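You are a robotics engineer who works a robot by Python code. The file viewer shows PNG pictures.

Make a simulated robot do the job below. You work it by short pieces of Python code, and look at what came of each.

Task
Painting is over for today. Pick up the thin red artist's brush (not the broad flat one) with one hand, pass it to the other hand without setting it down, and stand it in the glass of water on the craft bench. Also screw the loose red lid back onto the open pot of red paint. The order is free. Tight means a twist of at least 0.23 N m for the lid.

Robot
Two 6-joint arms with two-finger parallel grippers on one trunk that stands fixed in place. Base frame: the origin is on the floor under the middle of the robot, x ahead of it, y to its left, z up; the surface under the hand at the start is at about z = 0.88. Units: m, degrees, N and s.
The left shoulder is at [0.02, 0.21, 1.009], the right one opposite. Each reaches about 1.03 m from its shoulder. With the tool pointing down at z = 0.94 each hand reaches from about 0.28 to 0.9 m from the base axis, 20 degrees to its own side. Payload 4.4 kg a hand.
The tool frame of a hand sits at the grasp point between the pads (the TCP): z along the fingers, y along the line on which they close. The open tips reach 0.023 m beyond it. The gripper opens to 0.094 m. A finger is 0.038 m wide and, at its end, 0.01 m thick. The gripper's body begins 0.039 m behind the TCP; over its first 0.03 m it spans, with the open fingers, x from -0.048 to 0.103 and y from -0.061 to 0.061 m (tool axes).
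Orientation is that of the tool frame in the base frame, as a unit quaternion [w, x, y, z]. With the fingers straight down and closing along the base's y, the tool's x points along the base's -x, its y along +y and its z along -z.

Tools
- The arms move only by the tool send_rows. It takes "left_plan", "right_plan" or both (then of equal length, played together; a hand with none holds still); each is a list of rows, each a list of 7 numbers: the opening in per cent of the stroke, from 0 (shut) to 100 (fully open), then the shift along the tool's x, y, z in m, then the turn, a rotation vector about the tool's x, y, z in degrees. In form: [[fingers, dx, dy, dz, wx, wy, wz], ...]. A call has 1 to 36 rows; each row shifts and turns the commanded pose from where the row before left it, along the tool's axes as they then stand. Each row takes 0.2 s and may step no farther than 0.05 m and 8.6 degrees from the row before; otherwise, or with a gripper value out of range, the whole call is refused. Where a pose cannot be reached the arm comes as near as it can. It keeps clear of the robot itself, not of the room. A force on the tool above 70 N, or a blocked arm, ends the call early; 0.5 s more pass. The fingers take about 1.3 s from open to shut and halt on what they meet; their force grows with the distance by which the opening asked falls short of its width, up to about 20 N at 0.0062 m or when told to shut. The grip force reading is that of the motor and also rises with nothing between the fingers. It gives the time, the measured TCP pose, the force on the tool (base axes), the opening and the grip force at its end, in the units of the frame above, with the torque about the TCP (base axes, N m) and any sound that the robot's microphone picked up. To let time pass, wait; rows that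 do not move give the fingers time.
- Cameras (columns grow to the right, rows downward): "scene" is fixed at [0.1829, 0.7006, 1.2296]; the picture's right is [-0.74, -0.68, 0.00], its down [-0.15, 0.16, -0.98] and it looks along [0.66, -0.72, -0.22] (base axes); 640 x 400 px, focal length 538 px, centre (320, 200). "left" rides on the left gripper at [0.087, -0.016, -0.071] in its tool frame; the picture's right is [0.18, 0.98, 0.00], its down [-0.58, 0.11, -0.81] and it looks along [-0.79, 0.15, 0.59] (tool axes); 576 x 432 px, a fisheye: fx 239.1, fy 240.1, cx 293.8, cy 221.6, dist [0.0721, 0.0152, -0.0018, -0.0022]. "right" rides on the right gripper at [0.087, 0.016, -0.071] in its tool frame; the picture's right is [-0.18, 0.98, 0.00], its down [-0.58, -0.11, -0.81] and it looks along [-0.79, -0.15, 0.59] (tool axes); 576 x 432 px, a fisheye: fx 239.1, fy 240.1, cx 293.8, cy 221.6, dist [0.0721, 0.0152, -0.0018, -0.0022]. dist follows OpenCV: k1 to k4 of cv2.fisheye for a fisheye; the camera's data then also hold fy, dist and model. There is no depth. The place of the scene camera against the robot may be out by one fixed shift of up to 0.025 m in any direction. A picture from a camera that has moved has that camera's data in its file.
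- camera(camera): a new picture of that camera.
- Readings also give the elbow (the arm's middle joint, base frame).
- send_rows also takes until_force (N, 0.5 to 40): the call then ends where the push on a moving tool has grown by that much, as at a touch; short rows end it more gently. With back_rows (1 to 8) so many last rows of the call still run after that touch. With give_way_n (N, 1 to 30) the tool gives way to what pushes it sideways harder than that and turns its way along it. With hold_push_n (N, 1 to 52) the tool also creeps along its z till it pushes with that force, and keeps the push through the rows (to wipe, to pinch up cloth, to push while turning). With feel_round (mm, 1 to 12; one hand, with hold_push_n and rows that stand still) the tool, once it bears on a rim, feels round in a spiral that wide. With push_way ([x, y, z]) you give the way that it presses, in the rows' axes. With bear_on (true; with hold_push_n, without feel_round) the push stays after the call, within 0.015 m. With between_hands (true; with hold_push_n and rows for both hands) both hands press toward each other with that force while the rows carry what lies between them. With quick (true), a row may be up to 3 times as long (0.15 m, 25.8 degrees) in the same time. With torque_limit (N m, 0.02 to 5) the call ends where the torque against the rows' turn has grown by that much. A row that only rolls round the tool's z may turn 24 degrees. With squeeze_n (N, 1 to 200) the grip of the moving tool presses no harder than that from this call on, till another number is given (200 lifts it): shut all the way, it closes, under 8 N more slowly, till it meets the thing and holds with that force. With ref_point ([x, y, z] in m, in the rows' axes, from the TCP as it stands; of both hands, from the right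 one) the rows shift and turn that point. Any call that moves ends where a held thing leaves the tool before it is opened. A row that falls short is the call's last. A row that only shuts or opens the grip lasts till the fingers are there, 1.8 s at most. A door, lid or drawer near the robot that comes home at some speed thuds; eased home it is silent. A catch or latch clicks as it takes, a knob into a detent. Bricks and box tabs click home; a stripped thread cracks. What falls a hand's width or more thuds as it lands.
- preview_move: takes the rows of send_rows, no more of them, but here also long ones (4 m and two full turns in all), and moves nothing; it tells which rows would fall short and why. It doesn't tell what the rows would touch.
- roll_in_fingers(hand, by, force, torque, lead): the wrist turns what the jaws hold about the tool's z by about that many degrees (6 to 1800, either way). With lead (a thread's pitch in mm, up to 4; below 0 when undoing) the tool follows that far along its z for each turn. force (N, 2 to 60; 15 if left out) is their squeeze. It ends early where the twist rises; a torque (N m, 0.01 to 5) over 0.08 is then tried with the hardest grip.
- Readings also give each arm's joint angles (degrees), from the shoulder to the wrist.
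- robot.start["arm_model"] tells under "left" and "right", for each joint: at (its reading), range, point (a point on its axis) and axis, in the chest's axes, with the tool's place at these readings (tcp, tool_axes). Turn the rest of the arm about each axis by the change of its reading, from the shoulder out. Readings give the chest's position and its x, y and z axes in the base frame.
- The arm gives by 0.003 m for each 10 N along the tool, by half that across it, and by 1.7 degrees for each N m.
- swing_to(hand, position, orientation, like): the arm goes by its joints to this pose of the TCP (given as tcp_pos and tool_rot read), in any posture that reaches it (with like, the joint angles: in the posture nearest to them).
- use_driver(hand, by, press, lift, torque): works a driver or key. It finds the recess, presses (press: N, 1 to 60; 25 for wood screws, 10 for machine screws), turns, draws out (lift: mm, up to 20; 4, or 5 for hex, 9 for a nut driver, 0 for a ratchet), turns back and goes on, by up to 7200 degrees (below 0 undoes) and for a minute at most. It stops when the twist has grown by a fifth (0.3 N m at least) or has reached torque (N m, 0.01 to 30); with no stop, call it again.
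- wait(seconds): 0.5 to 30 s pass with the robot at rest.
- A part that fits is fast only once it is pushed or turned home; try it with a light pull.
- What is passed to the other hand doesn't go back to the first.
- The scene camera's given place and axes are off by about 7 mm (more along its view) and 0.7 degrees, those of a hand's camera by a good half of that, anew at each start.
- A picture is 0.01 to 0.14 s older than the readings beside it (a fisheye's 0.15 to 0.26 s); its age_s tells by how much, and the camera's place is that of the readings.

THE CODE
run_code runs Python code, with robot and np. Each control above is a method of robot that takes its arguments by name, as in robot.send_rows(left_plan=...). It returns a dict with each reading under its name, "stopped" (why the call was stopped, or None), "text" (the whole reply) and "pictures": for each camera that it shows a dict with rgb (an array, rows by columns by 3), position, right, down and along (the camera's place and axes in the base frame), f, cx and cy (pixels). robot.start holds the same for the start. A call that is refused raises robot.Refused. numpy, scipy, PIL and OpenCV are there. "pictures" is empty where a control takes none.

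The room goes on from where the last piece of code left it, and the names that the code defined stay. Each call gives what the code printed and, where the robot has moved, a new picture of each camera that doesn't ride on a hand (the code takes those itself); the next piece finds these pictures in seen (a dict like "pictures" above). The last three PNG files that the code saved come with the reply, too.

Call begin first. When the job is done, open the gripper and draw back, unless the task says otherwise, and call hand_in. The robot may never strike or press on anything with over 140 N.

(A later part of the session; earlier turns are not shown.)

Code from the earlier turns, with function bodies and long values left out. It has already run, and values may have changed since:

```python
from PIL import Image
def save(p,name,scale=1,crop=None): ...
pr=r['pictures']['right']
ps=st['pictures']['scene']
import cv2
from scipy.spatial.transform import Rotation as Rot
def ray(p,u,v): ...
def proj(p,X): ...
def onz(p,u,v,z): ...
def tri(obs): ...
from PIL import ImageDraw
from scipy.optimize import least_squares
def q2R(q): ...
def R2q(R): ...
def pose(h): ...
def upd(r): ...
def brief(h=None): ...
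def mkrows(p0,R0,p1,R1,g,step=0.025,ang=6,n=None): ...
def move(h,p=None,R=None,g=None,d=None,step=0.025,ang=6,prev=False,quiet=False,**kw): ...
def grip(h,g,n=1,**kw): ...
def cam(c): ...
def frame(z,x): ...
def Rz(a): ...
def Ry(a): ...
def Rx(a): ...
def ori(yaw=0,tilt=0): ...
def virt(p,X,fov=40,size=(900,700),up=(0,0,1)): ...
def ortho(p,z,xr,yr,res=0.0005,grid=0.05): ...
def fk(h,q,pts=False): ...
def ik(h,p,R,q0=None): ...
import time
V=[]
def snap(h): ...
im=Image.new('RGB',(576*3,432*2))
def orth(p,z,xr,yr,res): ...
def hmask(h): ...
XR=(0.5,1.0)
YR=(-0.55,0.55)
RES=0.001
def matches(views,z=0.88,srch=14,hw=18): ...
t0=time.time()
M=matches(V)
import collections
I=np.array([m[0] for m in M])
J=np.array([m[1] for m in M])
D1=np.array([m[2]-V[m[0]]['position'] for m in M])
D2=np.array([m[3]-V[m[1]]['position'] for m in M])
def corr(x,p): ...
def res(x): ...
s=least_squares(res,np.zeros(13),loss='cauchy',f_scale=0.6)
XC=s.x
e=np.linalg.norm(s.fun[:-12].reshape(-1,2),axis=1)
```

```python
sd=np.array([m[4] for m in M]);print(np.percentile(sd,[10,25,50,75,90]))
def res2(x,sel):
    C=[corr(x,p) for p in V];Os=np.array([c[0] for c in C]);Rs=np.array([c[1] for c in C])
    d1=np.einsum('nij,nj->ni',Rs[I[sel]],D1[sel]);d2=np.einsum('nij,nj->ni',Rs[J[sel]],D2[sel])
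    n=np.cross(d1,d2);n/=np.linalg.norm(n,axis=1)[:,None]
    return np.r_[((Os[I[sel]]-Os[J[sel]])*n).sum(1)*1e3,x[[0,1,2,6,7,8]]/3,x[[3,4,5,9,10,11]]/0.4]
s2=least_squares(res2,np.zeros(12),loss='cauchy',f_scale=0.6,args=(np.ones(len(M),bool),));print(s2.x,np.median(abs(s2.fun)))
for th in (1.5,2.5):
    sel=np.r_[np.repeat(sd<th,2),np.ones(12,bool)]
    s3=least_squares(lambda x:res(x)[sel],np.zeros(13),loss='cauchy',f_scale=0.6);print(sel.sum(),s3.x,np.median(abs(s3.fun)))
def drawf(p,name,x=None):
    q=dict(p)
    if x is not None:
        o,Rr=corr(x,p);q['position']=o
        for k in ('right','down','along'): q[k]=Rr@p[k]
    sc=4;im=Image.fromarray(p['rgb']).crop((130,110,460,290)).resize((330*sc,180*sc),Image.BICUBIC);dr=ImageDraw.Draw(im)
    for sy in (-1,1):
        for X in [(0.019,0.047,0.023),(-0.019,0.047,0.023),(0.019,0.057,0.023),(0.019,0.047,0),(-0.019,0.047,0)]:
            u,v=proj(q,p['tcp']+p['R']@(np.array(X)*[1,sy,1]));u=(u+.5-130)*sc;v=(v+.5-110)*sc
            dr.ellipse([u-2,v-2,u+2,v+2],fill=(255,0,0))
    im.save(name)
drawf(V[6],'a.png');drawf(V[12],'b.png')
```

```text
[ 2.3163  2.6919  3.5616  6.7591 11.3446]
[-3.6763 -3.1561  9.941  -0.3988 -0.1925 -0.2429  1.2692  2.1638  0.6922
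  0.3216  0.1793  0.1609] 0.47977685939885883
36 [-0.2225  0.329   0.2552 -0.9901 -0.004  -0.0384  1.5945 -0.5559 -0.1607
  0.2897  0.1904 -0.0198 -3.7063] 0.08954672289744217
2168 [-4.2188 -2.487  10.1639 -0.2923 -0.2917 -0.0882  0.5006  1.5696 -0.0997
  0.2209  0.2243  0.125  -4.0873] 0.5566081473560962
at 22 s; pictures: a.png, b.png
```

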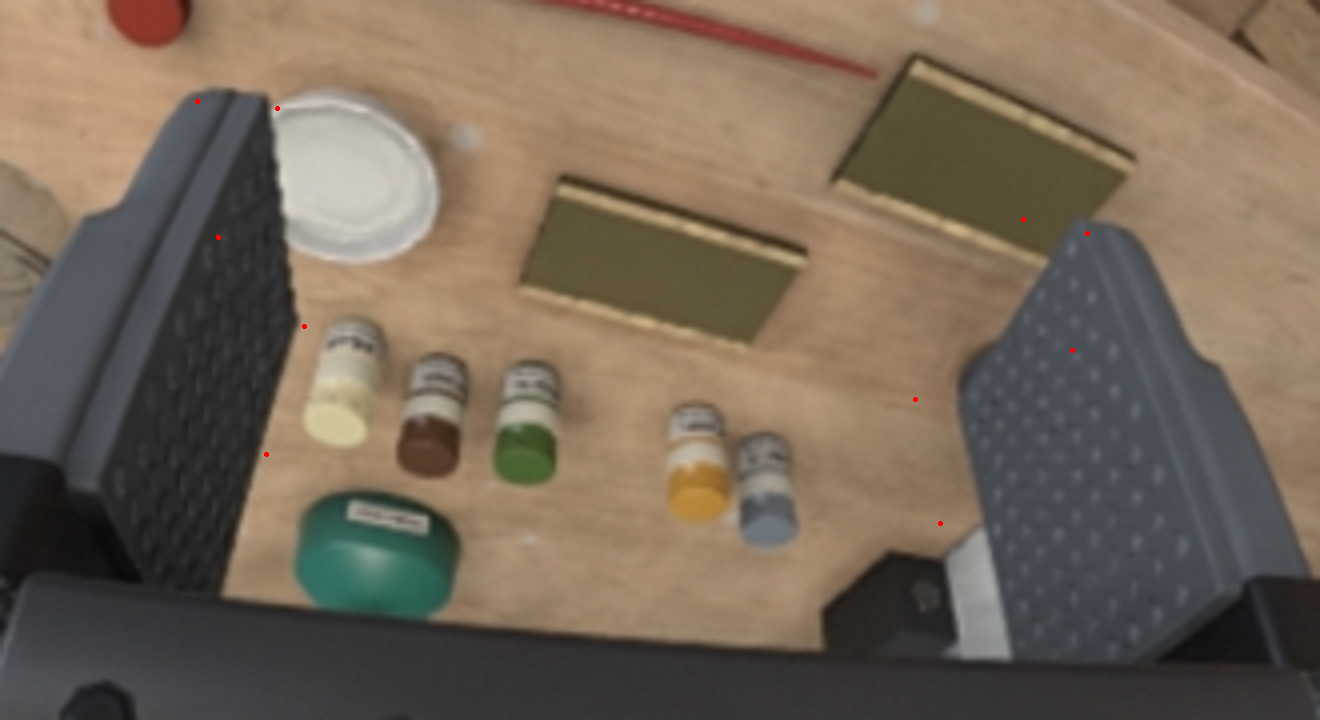

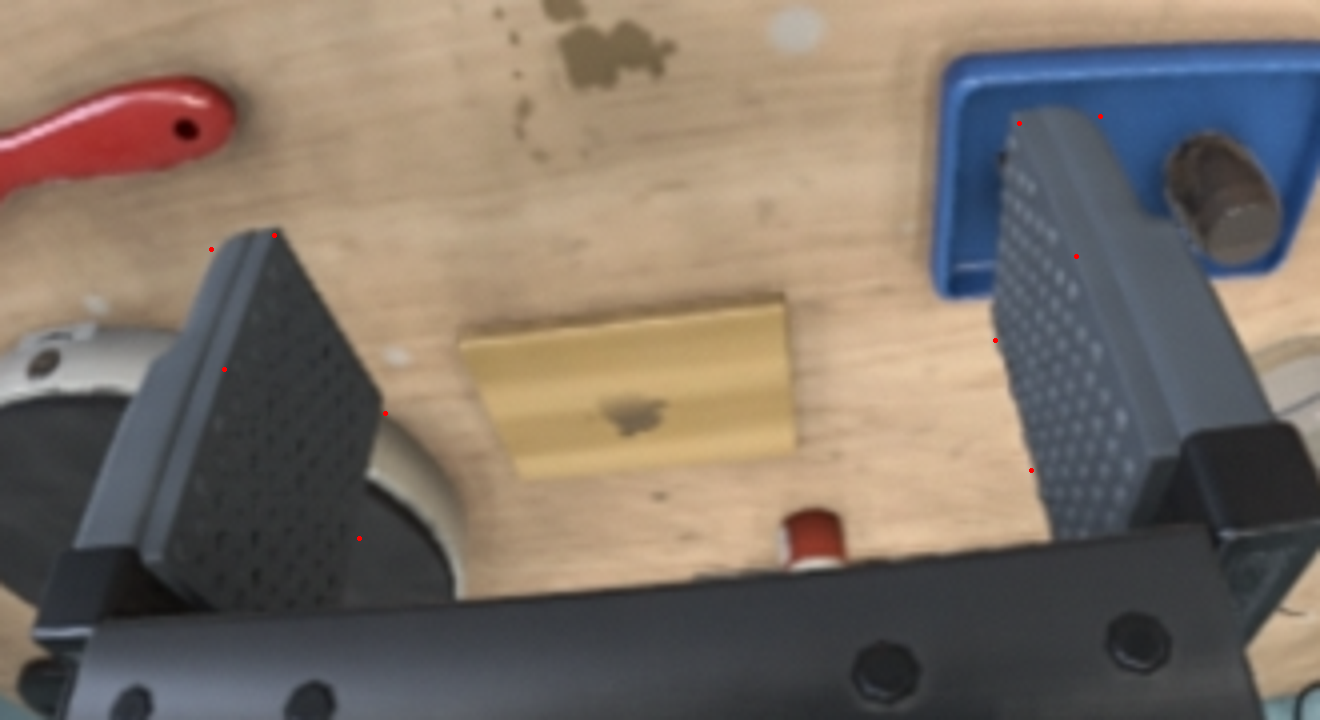

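```python
FO={'left':(V[6],[((0.019,-0.047,0.023),(266,93)),((-0.019,-0.047,0.023),(298,319)),((0.019,0.047,0.023),(1078,219)),((-0.019,0.047,0.023),(960,398))]),
'right':(V[12],[((0.019,-0.047,0.023),(279,228)),((-0.019,-0.047,0.023),(384,405)),((0.019,0.047,0.023),(1012,112)),((-0.019,0.047,0.023),(992,325))])}
def fix(p,x=None):
    x=XC if x is None else x
    q=dict(p);o,Rr=corr(x,p);q['position']=o
    for k in ('right','down','along'): q[k]=Rr@p[k]
    return q
def fres(x):
    out=[]
    for h,(p,L) in FO.items():
        q=fix(p,x)
        for X,(u,v) in L: out+=list(proj(q,p['tcp']+p['R']@np.array(X))-[u/4+129.5,v/4+109.5])
    return np.array(out)
print(fres(XC).round(1))
sel=sd<3.5
Is,Js,D1s,D2s=I[sel],J[sel],D1[sel],D2[sel]
def res3(x):
    C=[corr(x,p) for p in V];Os=np.array([c[0] for c in C]);Rs=np.array([c[1] for c in C])
    pv=x[13:].reshape(-1,6)
    Rv=Rot.from_rotvec(np.radians(pv[:,3:])).as_matrix();Rs=Rv@Rs;Os=Os+pv[:,:3]*1e-3
    z=0.88+x[12]*1e-3
    def hit(I,D):
        d=np.einsum('nij,nj->ni',Rs[I],D);o=Os[I];return o+d*((z-o[:,2])/d[:,2])[:,None]
    e=((hit(Is,D1s)-hit(Js,D2s))[:,:2]*1e3).ravel()
    e=np.sign(e)*np.sqrt(np.log1p((e/0.5)**2))*0.3
    return np.r_[e,x[[0,1,2,6,7,8]]/4,x[[3,4,5,9,10,11]]/0.4,fres(x)/1.0,(pv/[.4,.4,.4,.1,.1,.1]).ravel()]
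s=least_squares(res3,np.r_[XC,np.zeros(6*len(V))])
print(s.x[:13],np.median(abs(s.fun[:2*sel.sum()])));print(s.x[13:].reshape(-1,6).round(2));XC=s.x[:13];print(fres(XC).round(1))
W=[fix(p) for p in V]
def snap(h):
    p=dict(cam(h)); p['hand']=h; p['tcp'],p['R']=pose(h); V.append(p); q=fix(p); W.append(q); return q
def vsave(p,X,name,fov=40,size=(900,700),up=(0,0,1)):
    v=virt(p,X,fov,size,up);Image.fromarray(v['rgb']).save(name);return v
v1=vsave(W[9],(0.87,-0.2,0.92),'a.png',40)
v2=vsave(W[4],(0.87,-0.2,0.92),'b.png',30)
v3=vsave(W[11],(0.87,-0.1,0.93),'c.png',75,(1100,700))
```

```text
[-0.3  8.  -0.2  9.4 -1.4  6.4 -3.   8.  -2.3  4.3 -0.7  3.7 -1.4  5.5
 -1.5  5.9]
[-7.1926 -1.9919  7.0693 -0.2482 -0.1002  0.0154  0.7502  1.0745 -3.2653
  0.0615  0.1075  0.2199 -1.2078] 0.09205893662875181
[[-0.17  0.14  0.3   0.04 -0.02 -0.05]
 [ 0.09  0.09 -0.34 -0.1   0.06  0.03]
 [ 0.06 -0.1  -0.32  0.02  0.08  0.01]
 [ 0.67  0.04 -0.36  0.   -0.11  0.08]
 [-0.11  0.13 -0.49 -0.02  0.07  0.06]
 [-0.33 -0.47  0.37 -0.01  0.09 -0.02]
 [-0.15  0.03  0.31 -0.08 -0.02 -0.05]
 [-0.16 -0.1   0.05  0.03  0.05 -0.07]
 [-0.42 -0.56  0.42 -0.08  0.02 -0.01]
 [ 0.19 -0.1  -0.25 -0.03  0.01 -0.08]
 [-0.21  0.54 -0.4   0.13  0.04  0.05]
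 [ 0.06 -0.05  0.32 -0.03 -0.08  0.01]
 [ 0.49  0.42  0.39  0.12 -0.18  0.07]]
[ 0.7 -0.6  0.3  2.5 -0.8 -1.5 -2.2  1.7  0.3 -0.2  1.1 -0.6 -1.3  0.7
 -1.2  1.1]
at 22 s; pictures: a.png, b.png, c.png
```

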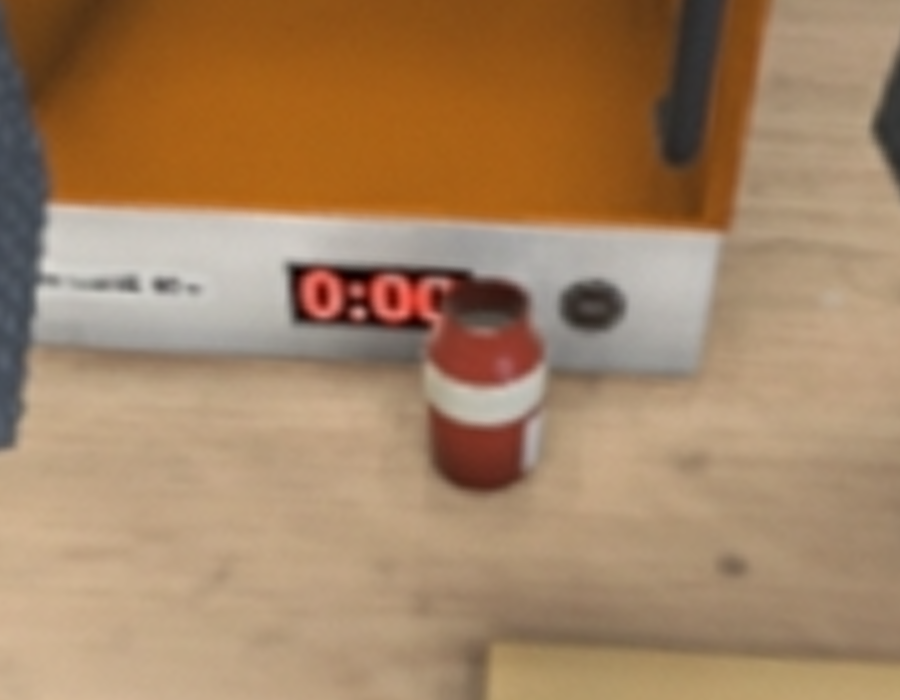

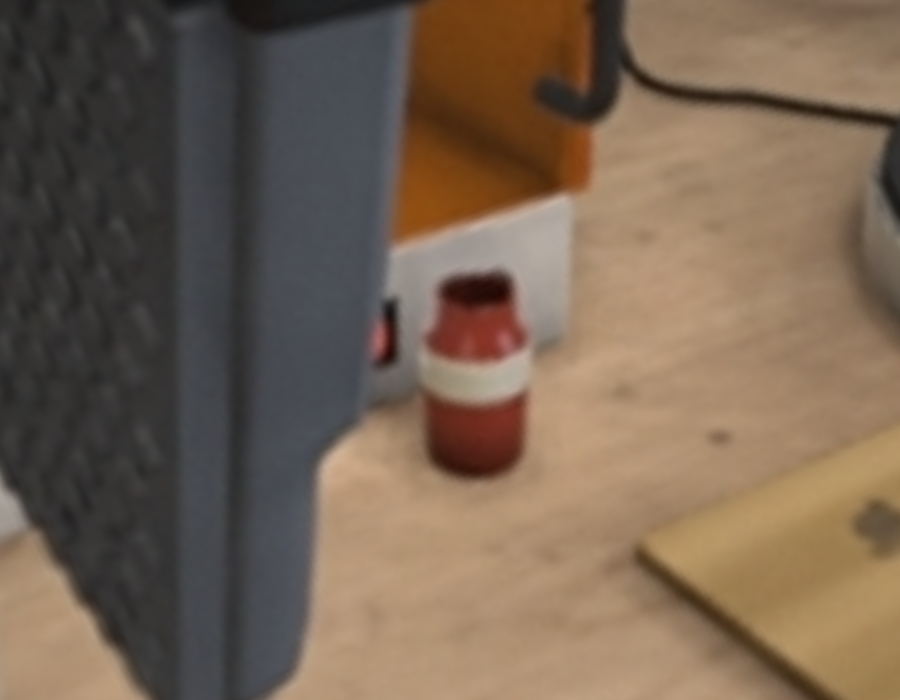

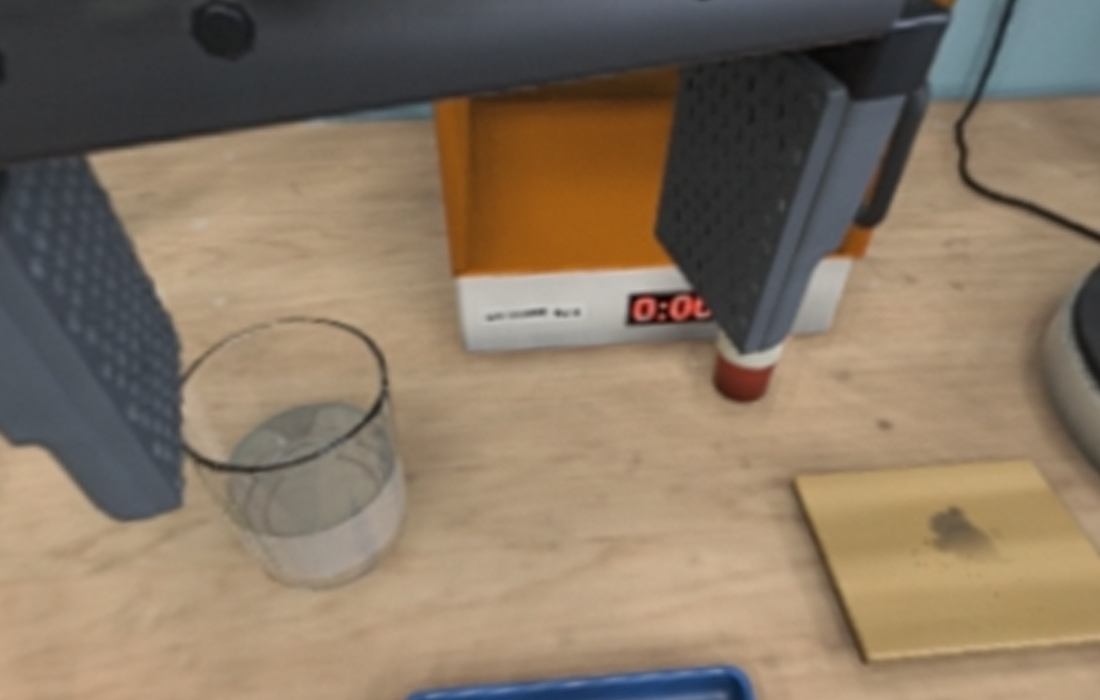

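```python
ZT=0.8788
print('pot top',tri([(v1,486,304),(v2,476,291)]))
print('box BR',tri([(v1,697,373),(v2,568,337),(v3,830,331)]))
print('box BL',onz(v3,468,350,ZT))
print('handle',tri([(v1,680,155),(v2,598,108),(v3,870,218)]))
print('spot',tri([(v1,733,566),(v2,718,436),(v3,884,425)]))
print('pot front bottom',onz(v1,483,489,ZT),onz(v2,475,475,ZT))
Pt=tri([(v1,486,304),(v2,476,291)])[0]
for v,w in ((v1,121),(v2,108)): print('dia',w/v['f']*np.linalg.norm(Pt-[0,0,0.02]-v['position']))
for v,w in ((v1,86),(v2,75)): print('neck',w/v['f']*np.linalg.norm(Pt-v['position']))
g1=vsave(W[4],(0.84,0.02,0.93),'a.png',40)
g2=vsave(W[9],(0.84,0.02,0.93),'b.png',40)
ortho(W[3],ZT+0.004,(0.58,0.80),(0.05,0.45),0.0003,0.02).save('c.png')
```

```text
pot top (array([ 0.8684, -0.2092,  0.9365]), [0.0002, 0.0002])
box BR (array([ 0.8918, -0.2789,  0.8831]), [0.0009, 0.0004, 0.0011])
box BL [ 0.936  -0.0683  0.8788]
handle (array([ 0.8633, -0.2538,  0.9819]), [0.0005, 0.0003, 0.0004])
spot (array([ 0.8209, -0.2697,  0.8794]), [0.0004, 0.0008, 0.0011])
pot front bottom [ 0.8565 -0.2079  0.8788] [ 0.8613 -0.2021  0.8788]
dia 0.032767081941624566
dia 0.032033734103706094
neck 0.022396929401347323
neck 0.021804255244776603
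at 22 s; pictures: a.png, b.png, c.png
```

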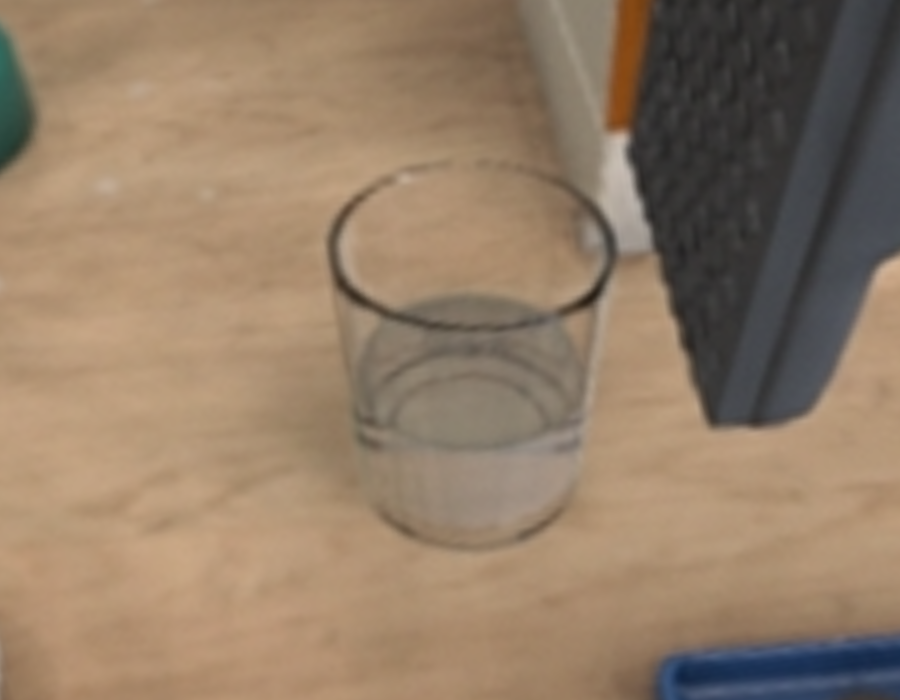

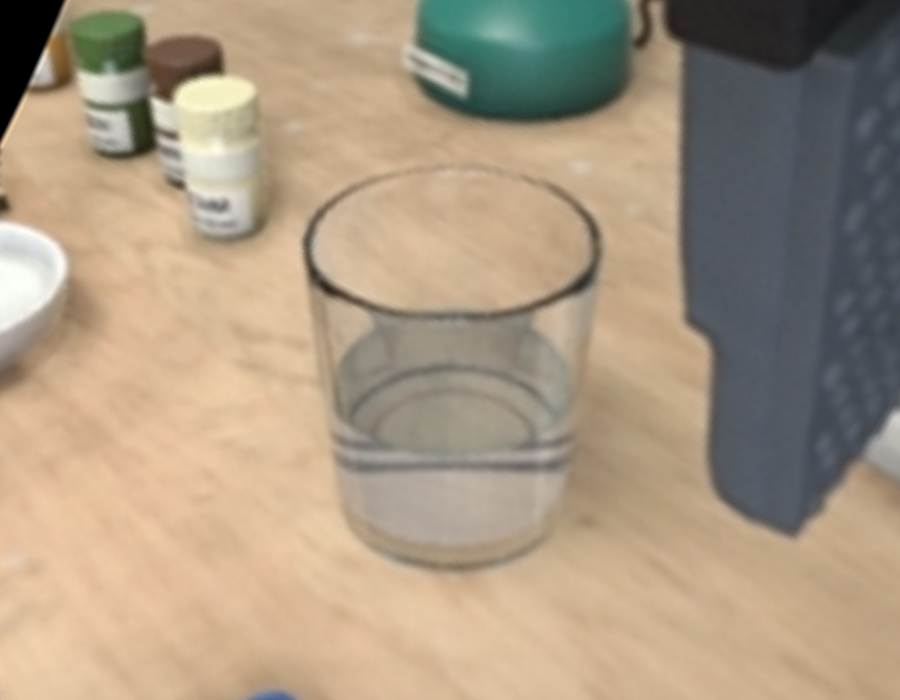

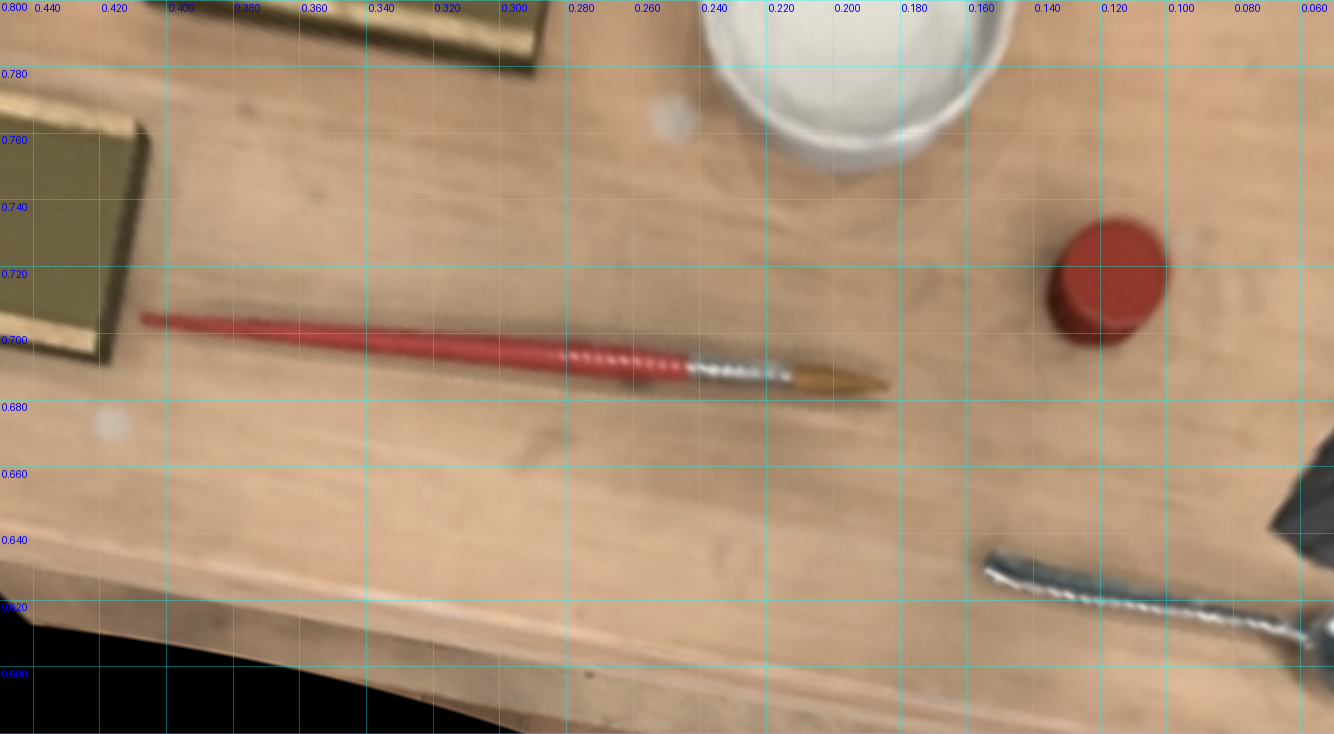

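```python
print('glass rim',tri([(g1,472,242),(g2,453,239)]))
Gt=tri([(g1,472,242),(g2,453,239)])[0]
print('rim dia',289/g1['f']*np.linalg.norm(Gt-g1['position']),298/g2['f']*np.linalg.norm(Gt-g2['position']))
move('left',(0.50,0.36,1.10),ori(42.5,0),step=0.035,ang=8)
upd(robot.wait(seconds=0.5))
sA=dict(cam('scene'));sA['L']=pose('left');sA['Rr']=pose('right')
save(sA,'a.png',4,(200,0,480,220))
save(sA,'b.png',2.5)
```

```text
glass rim (array([0.8355, 0.0149, 0.9713]), [0.0003, 0.0003])
rim dia 0.07999770014608089 0.07959219436302989
left p [0.5003 0.3594 1.0992] z [ 0.002 -0.006 -1.   ] x [-0.737 -0.676  0.002] F [0.0, 0.3, 0.2] M [-0.02, 0.0, 0.0] w 0.094 g 0.0 q [-1.7, 11.2, 0.0, 112.4, -23.4, 58.9, 56.9]
["left joints allow a turn about the tool's z of: [230.0, -110.0]"]
at 24 s; pictures: scene, a.png, b.png
```

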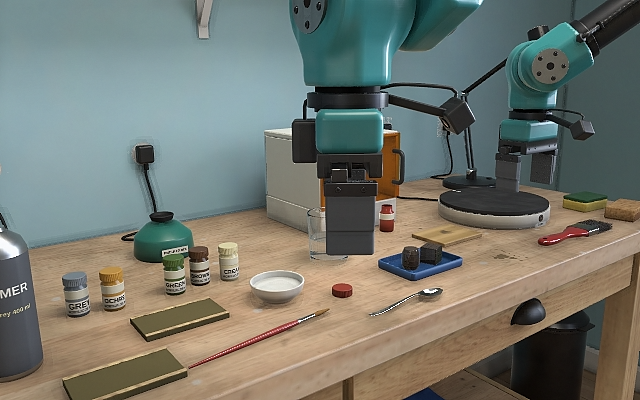

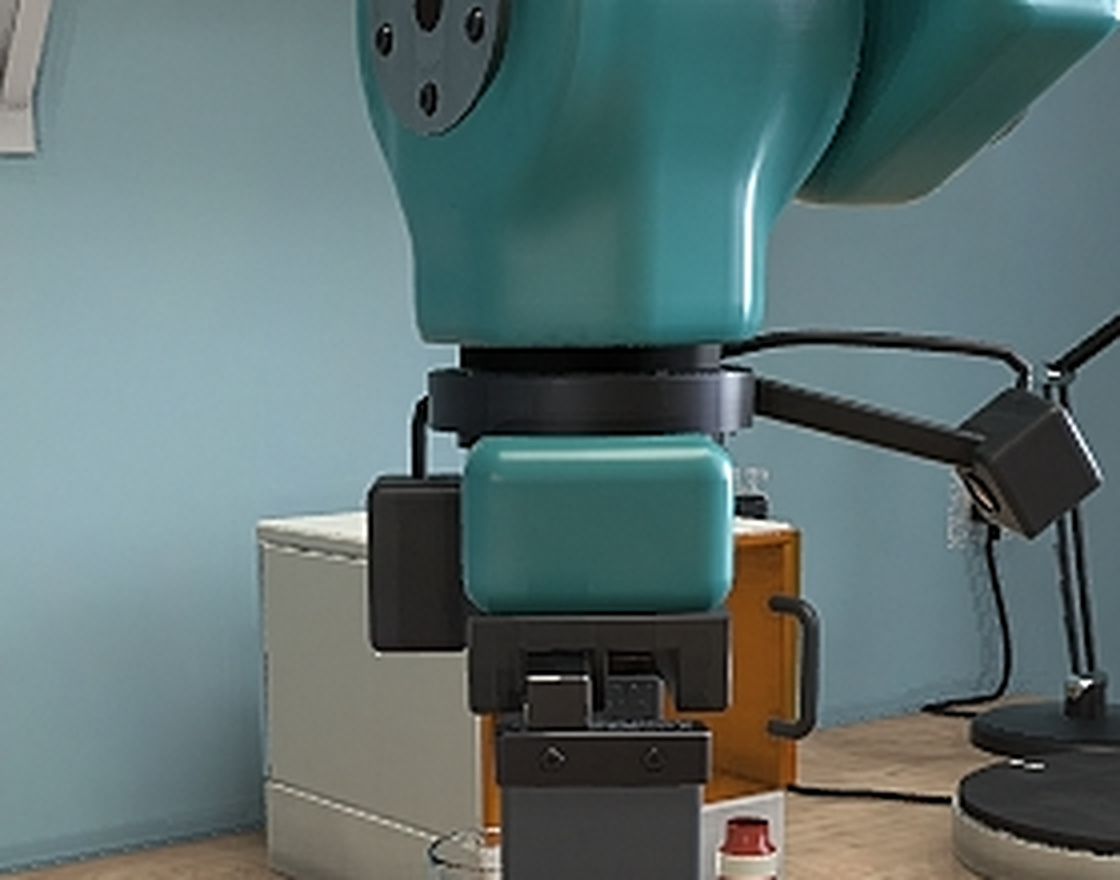

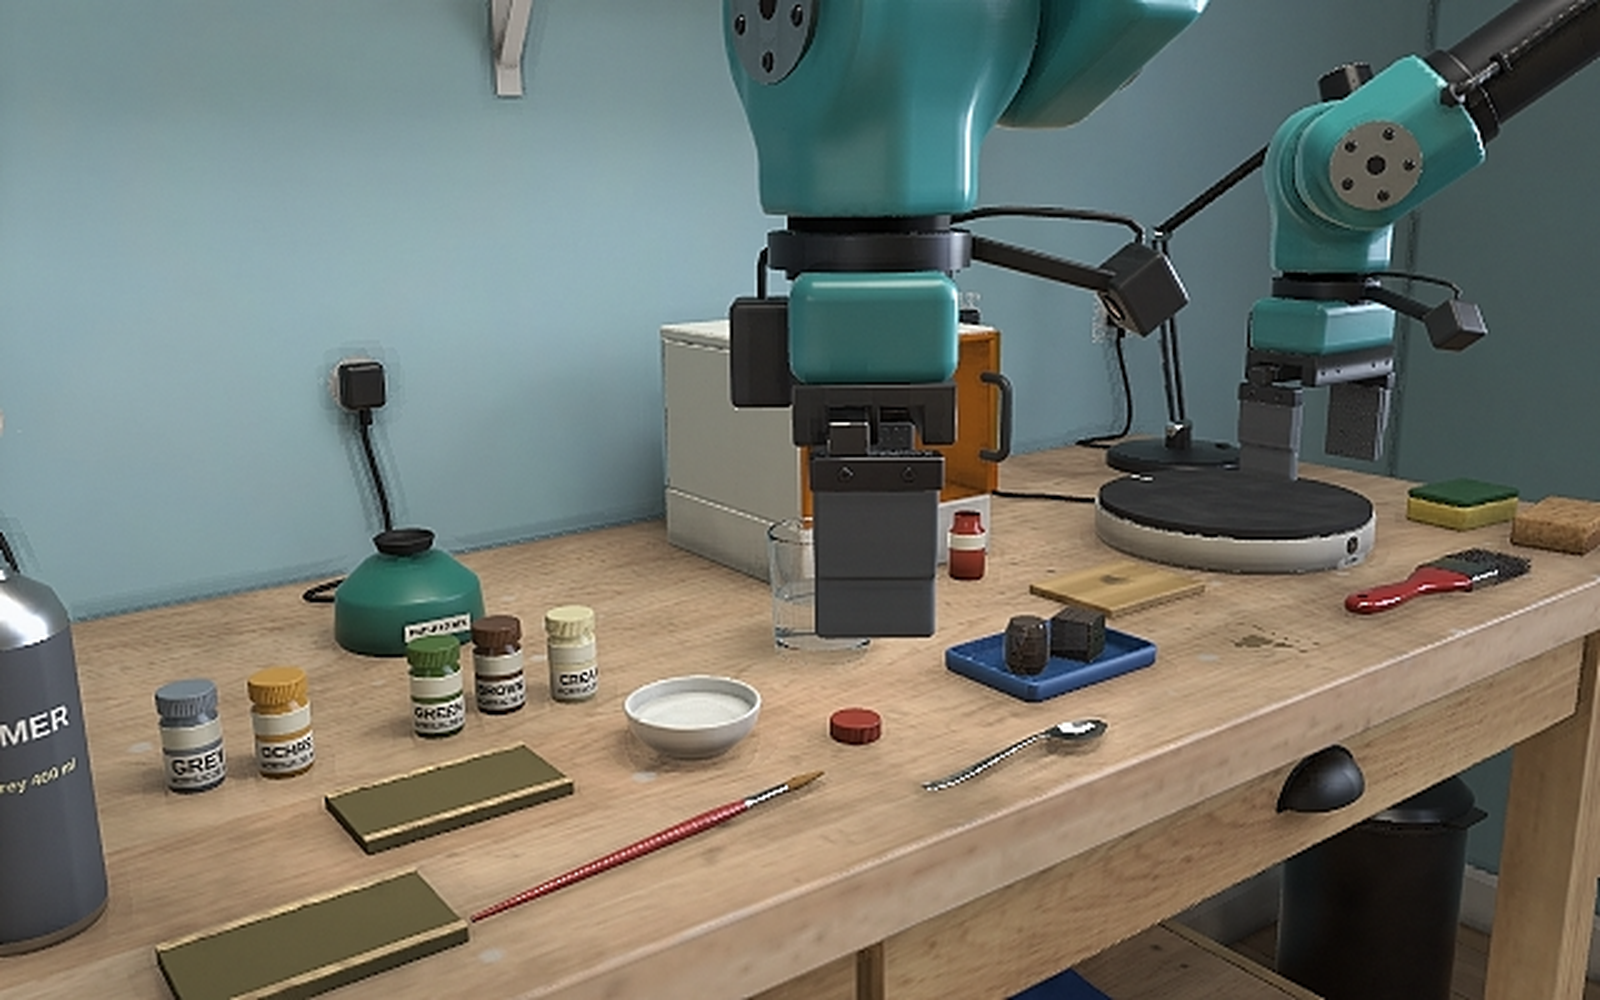

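```python
def redblob(p,X,rad=0.03):
    v=virt(p,X,np.degrees(2*np.arctan(rad/np.linalg.norm(np.array(X)-p['position']))),(200,200),up=(0.01,0,1))
    a=v['rgb'].astype(float);m=(a[...,0]>1.75*a[...,1])
    n,lab,stt,cen=cv2.connectedComponentsWithStats(m.astype(np.uint8));k=1+np.argmax(stt[1:,4]);return v,cen[k][0],cen[k][1]
obs=[redblob(W[i],(0.711,0.119,0.885)) for i in (0,1,2,3,4,5,6,7,10,11,12)]
LID,e=tri(obs);print('lid centre',LID,e)
pL,RL=sA['L'];pR,RR=sA['Rr']
P3=[Pt,Gt,(0.6845,0.1835,0.883),(0.704,0.408,0.881),LID,pL+RL@[-0.019,0.056,0.023],pL+RL@[0.019,0.056,0.023],(0.764,0.248,ZT),(0.6725,0.4165,ZT),(0.8633,-0.2538,0.9819),pR+RR@[0.019,0.052,0.023],pR+RR@[0.019,-0.052,0.023]]
P2=[(967,514),(822,528),(824,772),(472,921),(856,726),(817,636),(934,636),(645,777),(490,956),(1003,453),(1293,479),(1378,460)]
P3=np.array(P3);P2=(np.array(P2)+.5)/2.5-.5
def fixs(p,x=None):
    x=XS if x is None else x
    q=dict(p);Rr=Rot.from_rotvec(np.radians(x[3:])).as_matrix();q['position']=p['position']+x[:3]*1e-3
    for k in ('right','down','along'): q[k]=Rr@p[k]
    return q
s=least_squares(lambda x:np.r_[(proj(fixs(sA,x),P3)-P2).ravel(),x[:3]/25,x[3:]/0.7],np.zeros(6),loss='soft_l1');XS=s.x;print(XS,s.fun.round(1))
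sq=fixs(sA)
def ontool(p,u,v,y):
    o,d=ray(p,u,v);o=RL.T@(o-pL);d=RL.T@d;return (o+d*(y-o[1])/d[1]).round(4)
for n,(u,v),y in [('cam low',(1143,337),-0.005),('cam out',(1188,293),-0.005),('cam top',(1143,243),-0.005),('box low',(731,405),0.02),('box top',(731,297),0.02),('rail',(794,445),0.06),('rail',(955,443),0.06),('teal',(790,280),0.055),('wrist',(762,212),0),('wrist',(723,40),0)]:
    print(n,ontool(sq,u/2.5,v/2.5,y))
print('knob',[onz(sq,1320/2.5,780/2.5,z) for z in (0.78,0.79,0.8,0.81)])
ortho(W[12],ZT,(0.46,0.72),(-0.35,0.1),0.0004,0.02).save('a.png')
ortho(sq,ZT,(0.46,0.72),(-0.35,0.1),0.0004,0.02).save('b.png')
```

```text
lid centre [0.7154 0.1196 0.8843] [0.0002, 0.0019, 0.0007, 0.0016, 0.0008, 0.001, 0.0007, 0.0005, 0.0012, 0.0006, 0.0022]
[16.1161 17.1225 -9.4331  0.9671  0.159   0.4651] [-0.2 -1.1 -0.2  0.2 -1.2  1.  -0.2 -0.5 -1.4 -0.1 -0.3 -0.   0.1 -0.3
  0.7  0.2  2.1  0.3 -0.3  0.   0.7  0.6  0.3 -0.1  0.6  0.7 -0.4  1.4
  0.2  0.7]
cam low [ 0.0965 -0.005  -0.0648]
cam out [ 0.1113 -0.005  -0.0799]
cam top [ 0.0948 -0.005  -0.0972]
box low [-0.0469  0.02   -0.0462]
box top [-0.0461  0.02   -0.0823]
rail [-0.0252  0.06   -0.0405]
rail [ 0.0244  0.06   -0.0407]
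teal [-0.026   0.055  -0.0905]
wrist [-0.0361  0.     -0.109 ]
wrist [-0.0481  0.     -0.1647]
knob [array([ 0.5483, -0.2196,  0.78  ]), array([ 0.5404, -0.1983,  0.79  ]), array([ 0.5324, -0.177 ,  0.8   ]), array([ 0.5245, -0.1557,  0.81  ])]
at 24 s; pictures: a.png, b.png
```

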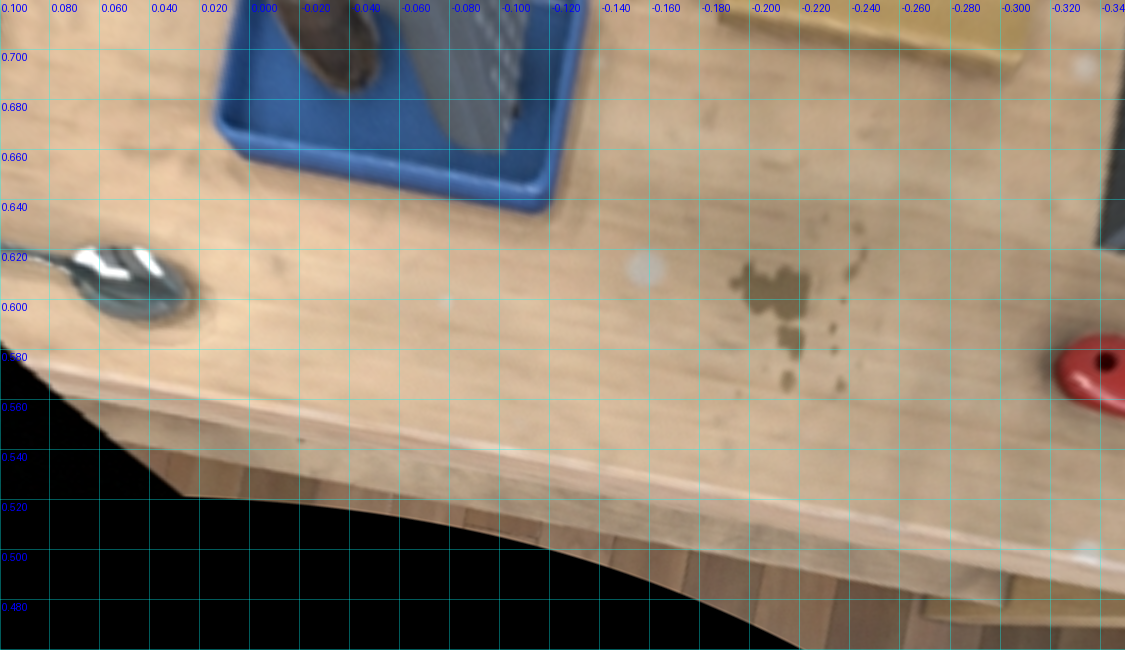

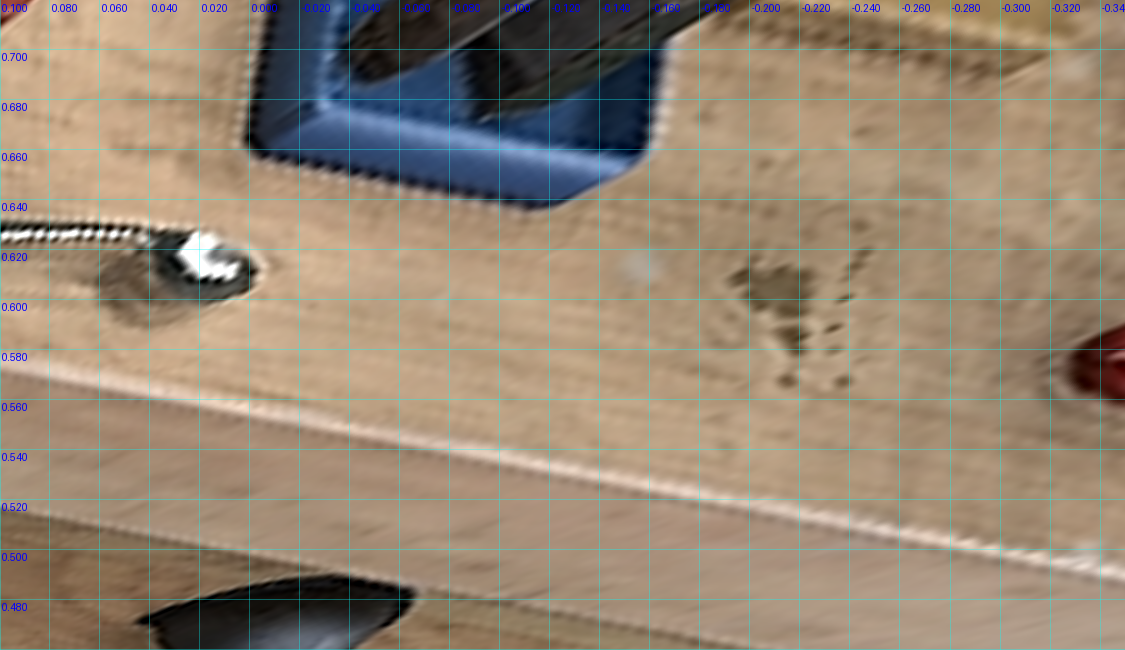

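```python
move('left',(0.52,0.26,1.22),ori(0,0),step=0.035,ang=8)
POT0=Pt.copy()
Rp=ori(-12,40);nn=Rz(-12)@[1,0,0]
Pg=np.array([POT0[0],POT0[1],0.925])-0.010*nn
print(ik('right',Pg,Rp),ik('right',Pg-0.07*Rp[:,2],Rp))
move('right',(0.72,-0.18,1.06),Rp,g=60)
move('right',Pg-0.07*Rp[:,2],Rp,step=0.015)
upd(robot.wait(seconds=0.5));q=snap('right')
def mark(v,Xs,name,r=3):
    im=Image.fromarray(v['rgb']);dr=ImageDraw.Draw(im)
    for X in Xs:
        u,w=proj(v,np.array(X,float));dr.ellipse([u-r,w-r,u+r,w+r],fill=(0,255,0))
    im.save(name)
def circ(c,r,n=16): return [np.array(c)+r*np.array([np.cos(a),np.sin(a),0]) for a in np.linspace(0,2*np.pi,n,endpoint=False)]
v=virt(q,POT0-[0,0,0.02],60);mark(v,circ(POT0,0.011)+circ([POT0[0],POT0[1],ZT],0.016),'a.png',2)
save(cam('scene'),'b.png',4,(300,100,560,280))
```

```text
left p [0.5195 0.2628 1.2193] z [ 0.  0. -1.] x [-1.     0.002  0.   ] F [0.0, -0.4, 0.8] M [-0.01, -0.02, 0.0] w 0.094 g 0.0 q [-17.1, 11.5, 0.0, 99.0, -19.8, 76.6, 22.8]
["left joints allow a turn about the tool's z of: [190.0, -150.0]"]
(array([ -3.1,  53.5,   0. ,  85.3, -91.7,  25. ,  90. ]), 0.0) (array([ -5.6,  45.5,   0. ,  94.4, -91.9,  26.6,  92.3]), 0.0)
right p [ 0.7226 -0.1796  1.0613] z [ 0.625 -0.137 -0.769] x [-0.751  0.162 -0.64 ] F [0.9, -0.3, -0.2] M [0.03, -0.02, -0.04] w 0.056 g 0.1 q [-11.3, 32.1, 0.0, 108.7, -88.7, 30.5, 94.0]
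["right joints allow a turn about the tool's z of: [70.0, -260.0]"]
right p [ 0.8153 -0.1953  0.9794] z [ 0.633 -0.135 -0.762] x [-0.746  0.154 -0.647] F [0.1, 0.0, 1.0] M [-0.01, 0.01, -0.04] w 0.056 g 0.0 q [-5.7, 45.6, 0.0, 94.3, -93.0, 26.6, 93.2]
["right joints allow a turn about the tool's z of: [80.0, -260.0]"]
at 30 s; pictures: scene, a.png, b.png
```

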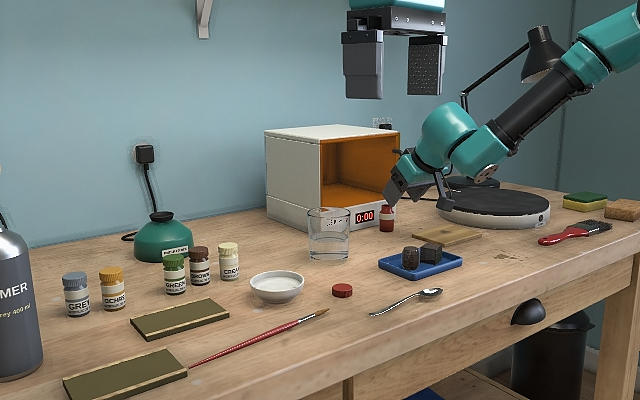

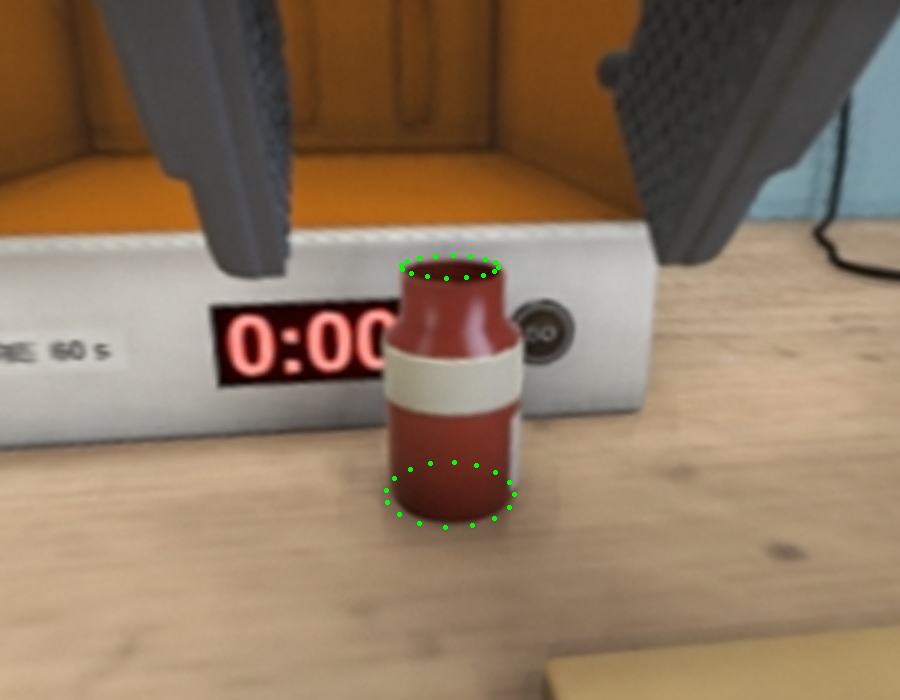

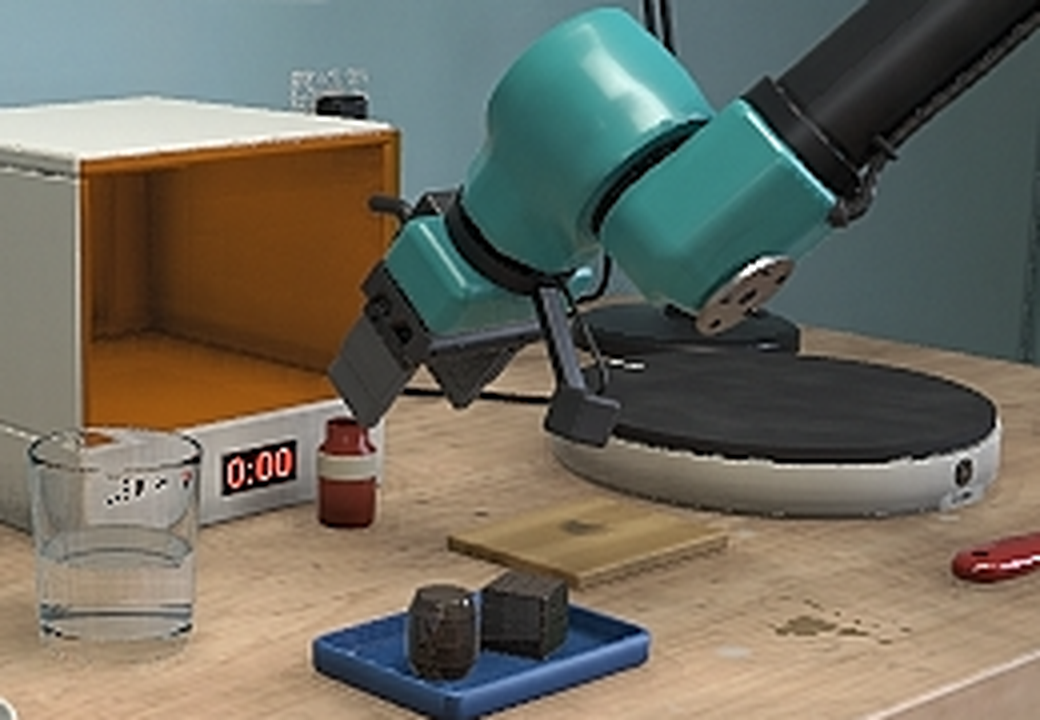

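```python
POT0=POT0+[0.0005,-0.0006,-0.0003]
Pg=np.array([POT0[0],POT0[1],0.925])-0.010*nn
move('right',Pg-0.02*Rp[:,2],Rp,step=0.01,until_force=4)
move('right',Pg,Rp,step=0.005,until_force=4)
upd(robot.wait(seconds=0.5));q=snap('right')
v=virt(q,POT0-[0,0,0.01],80);mark(v,circ(POT0,0.011)+circ([POT0[0],POT0[1],ZT],0.016),'a.png',2)
save(cam('scene'),'b.png',5,(320,120,520,260))
```

```text
right p [ 0.8466 -0.2059  0.9414] z [ 0.63  -0.134 -0.765] x [-0.747  0.163 -0.644] F [-0.3, 0.0, 0.6] M [-0.05, 0.0, 0.01] w 0.056 g 0.1 q [-3.7, 51.2, 0.0, 88.1, -92.4, 25.3, 91.4]
["right joints allow a turn about the tool's z of: [80.0, -260.0]"]
right p [ 0.8589 -0.2065  0.925 ] z [ 0.63  -0.134 -0.765] x [-0.747  0.163 -0.644] F [-0.4, 0.8, -0.6] M [-0.02, -0.05, -0.03] w 0.056 g 0.1 q [-3.1, 53.6, 0.0, 85.3, -92.0, 24.9, 90.5]
["right joints allow a turn about the tool's z of: [80.0, -260.0]"]
at 34 s; pictures: scene, a.png, b.png
```

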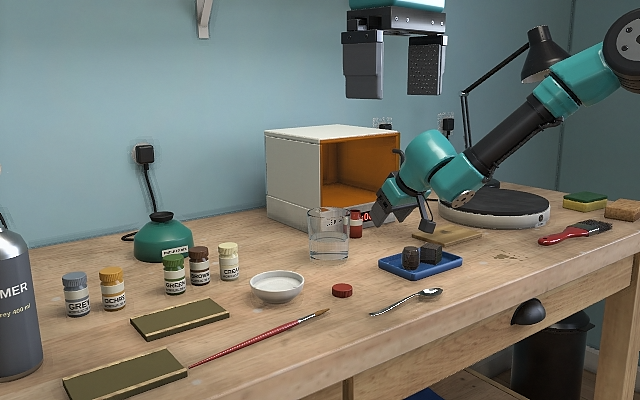

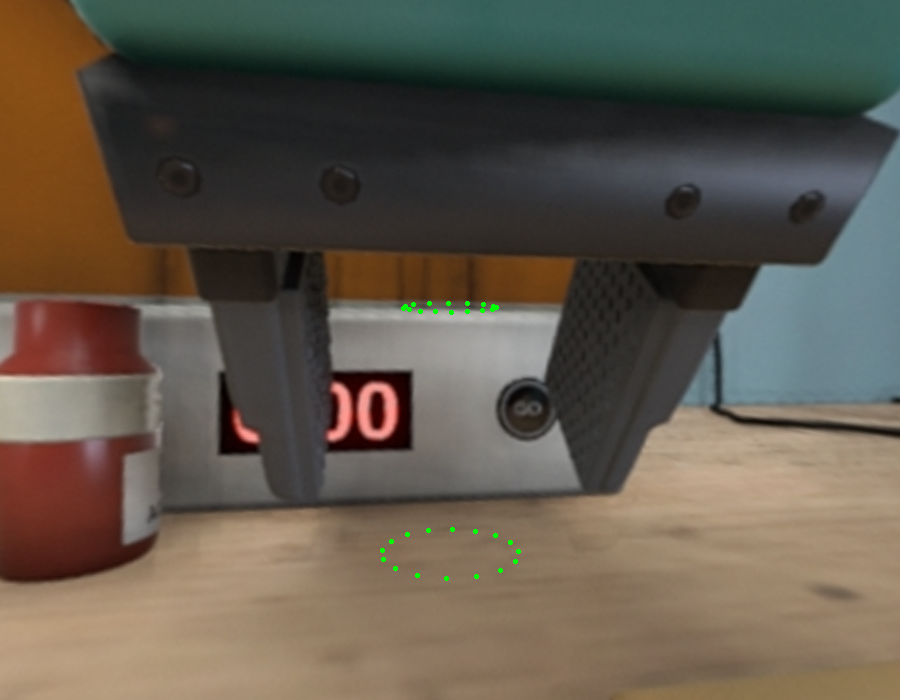

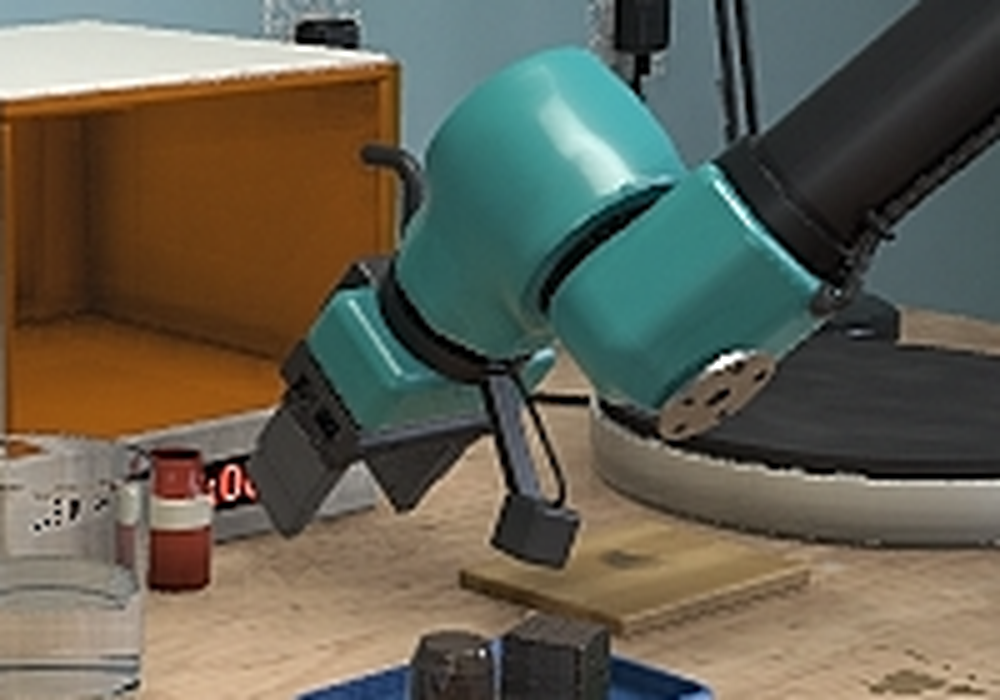

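```python
qa=q
move('right',Pg-0.10*Rp[:,2],Rp,step=0.01)
upd(robot.wait(seconds=1.0));q=snap('right')
s1=fixs(cam('scene'))
est=onz(s1,356,236,ZT);print(est)
v1=vsave(q,est+[0,0,0.03],'a.png',60)
v2=vsave(s1,est+[0,0,0.03],'b.png',15)
save(s1,'c.png',2.5)
```

```text
right p [ 0.7963 -0.1961  1.0007] z [ 0.633 -0.127 -0.764] x [-0.748  0.155 -0.645] F [-0.1, 0.6, 0.2] M [-0.03, -0.02, 0.02] w 0.056 g 0.1 q [-6.6, 42.2, 0.0, 97.7, -91.5, 26.9, 92.4]
["right joints allow a turn about the tool's z of: [80.0, -260.0]"]
[ 0.8883 -0.1302  0.8788]
at 38 s; pictures: scene, a.png, b.png, c.png
```

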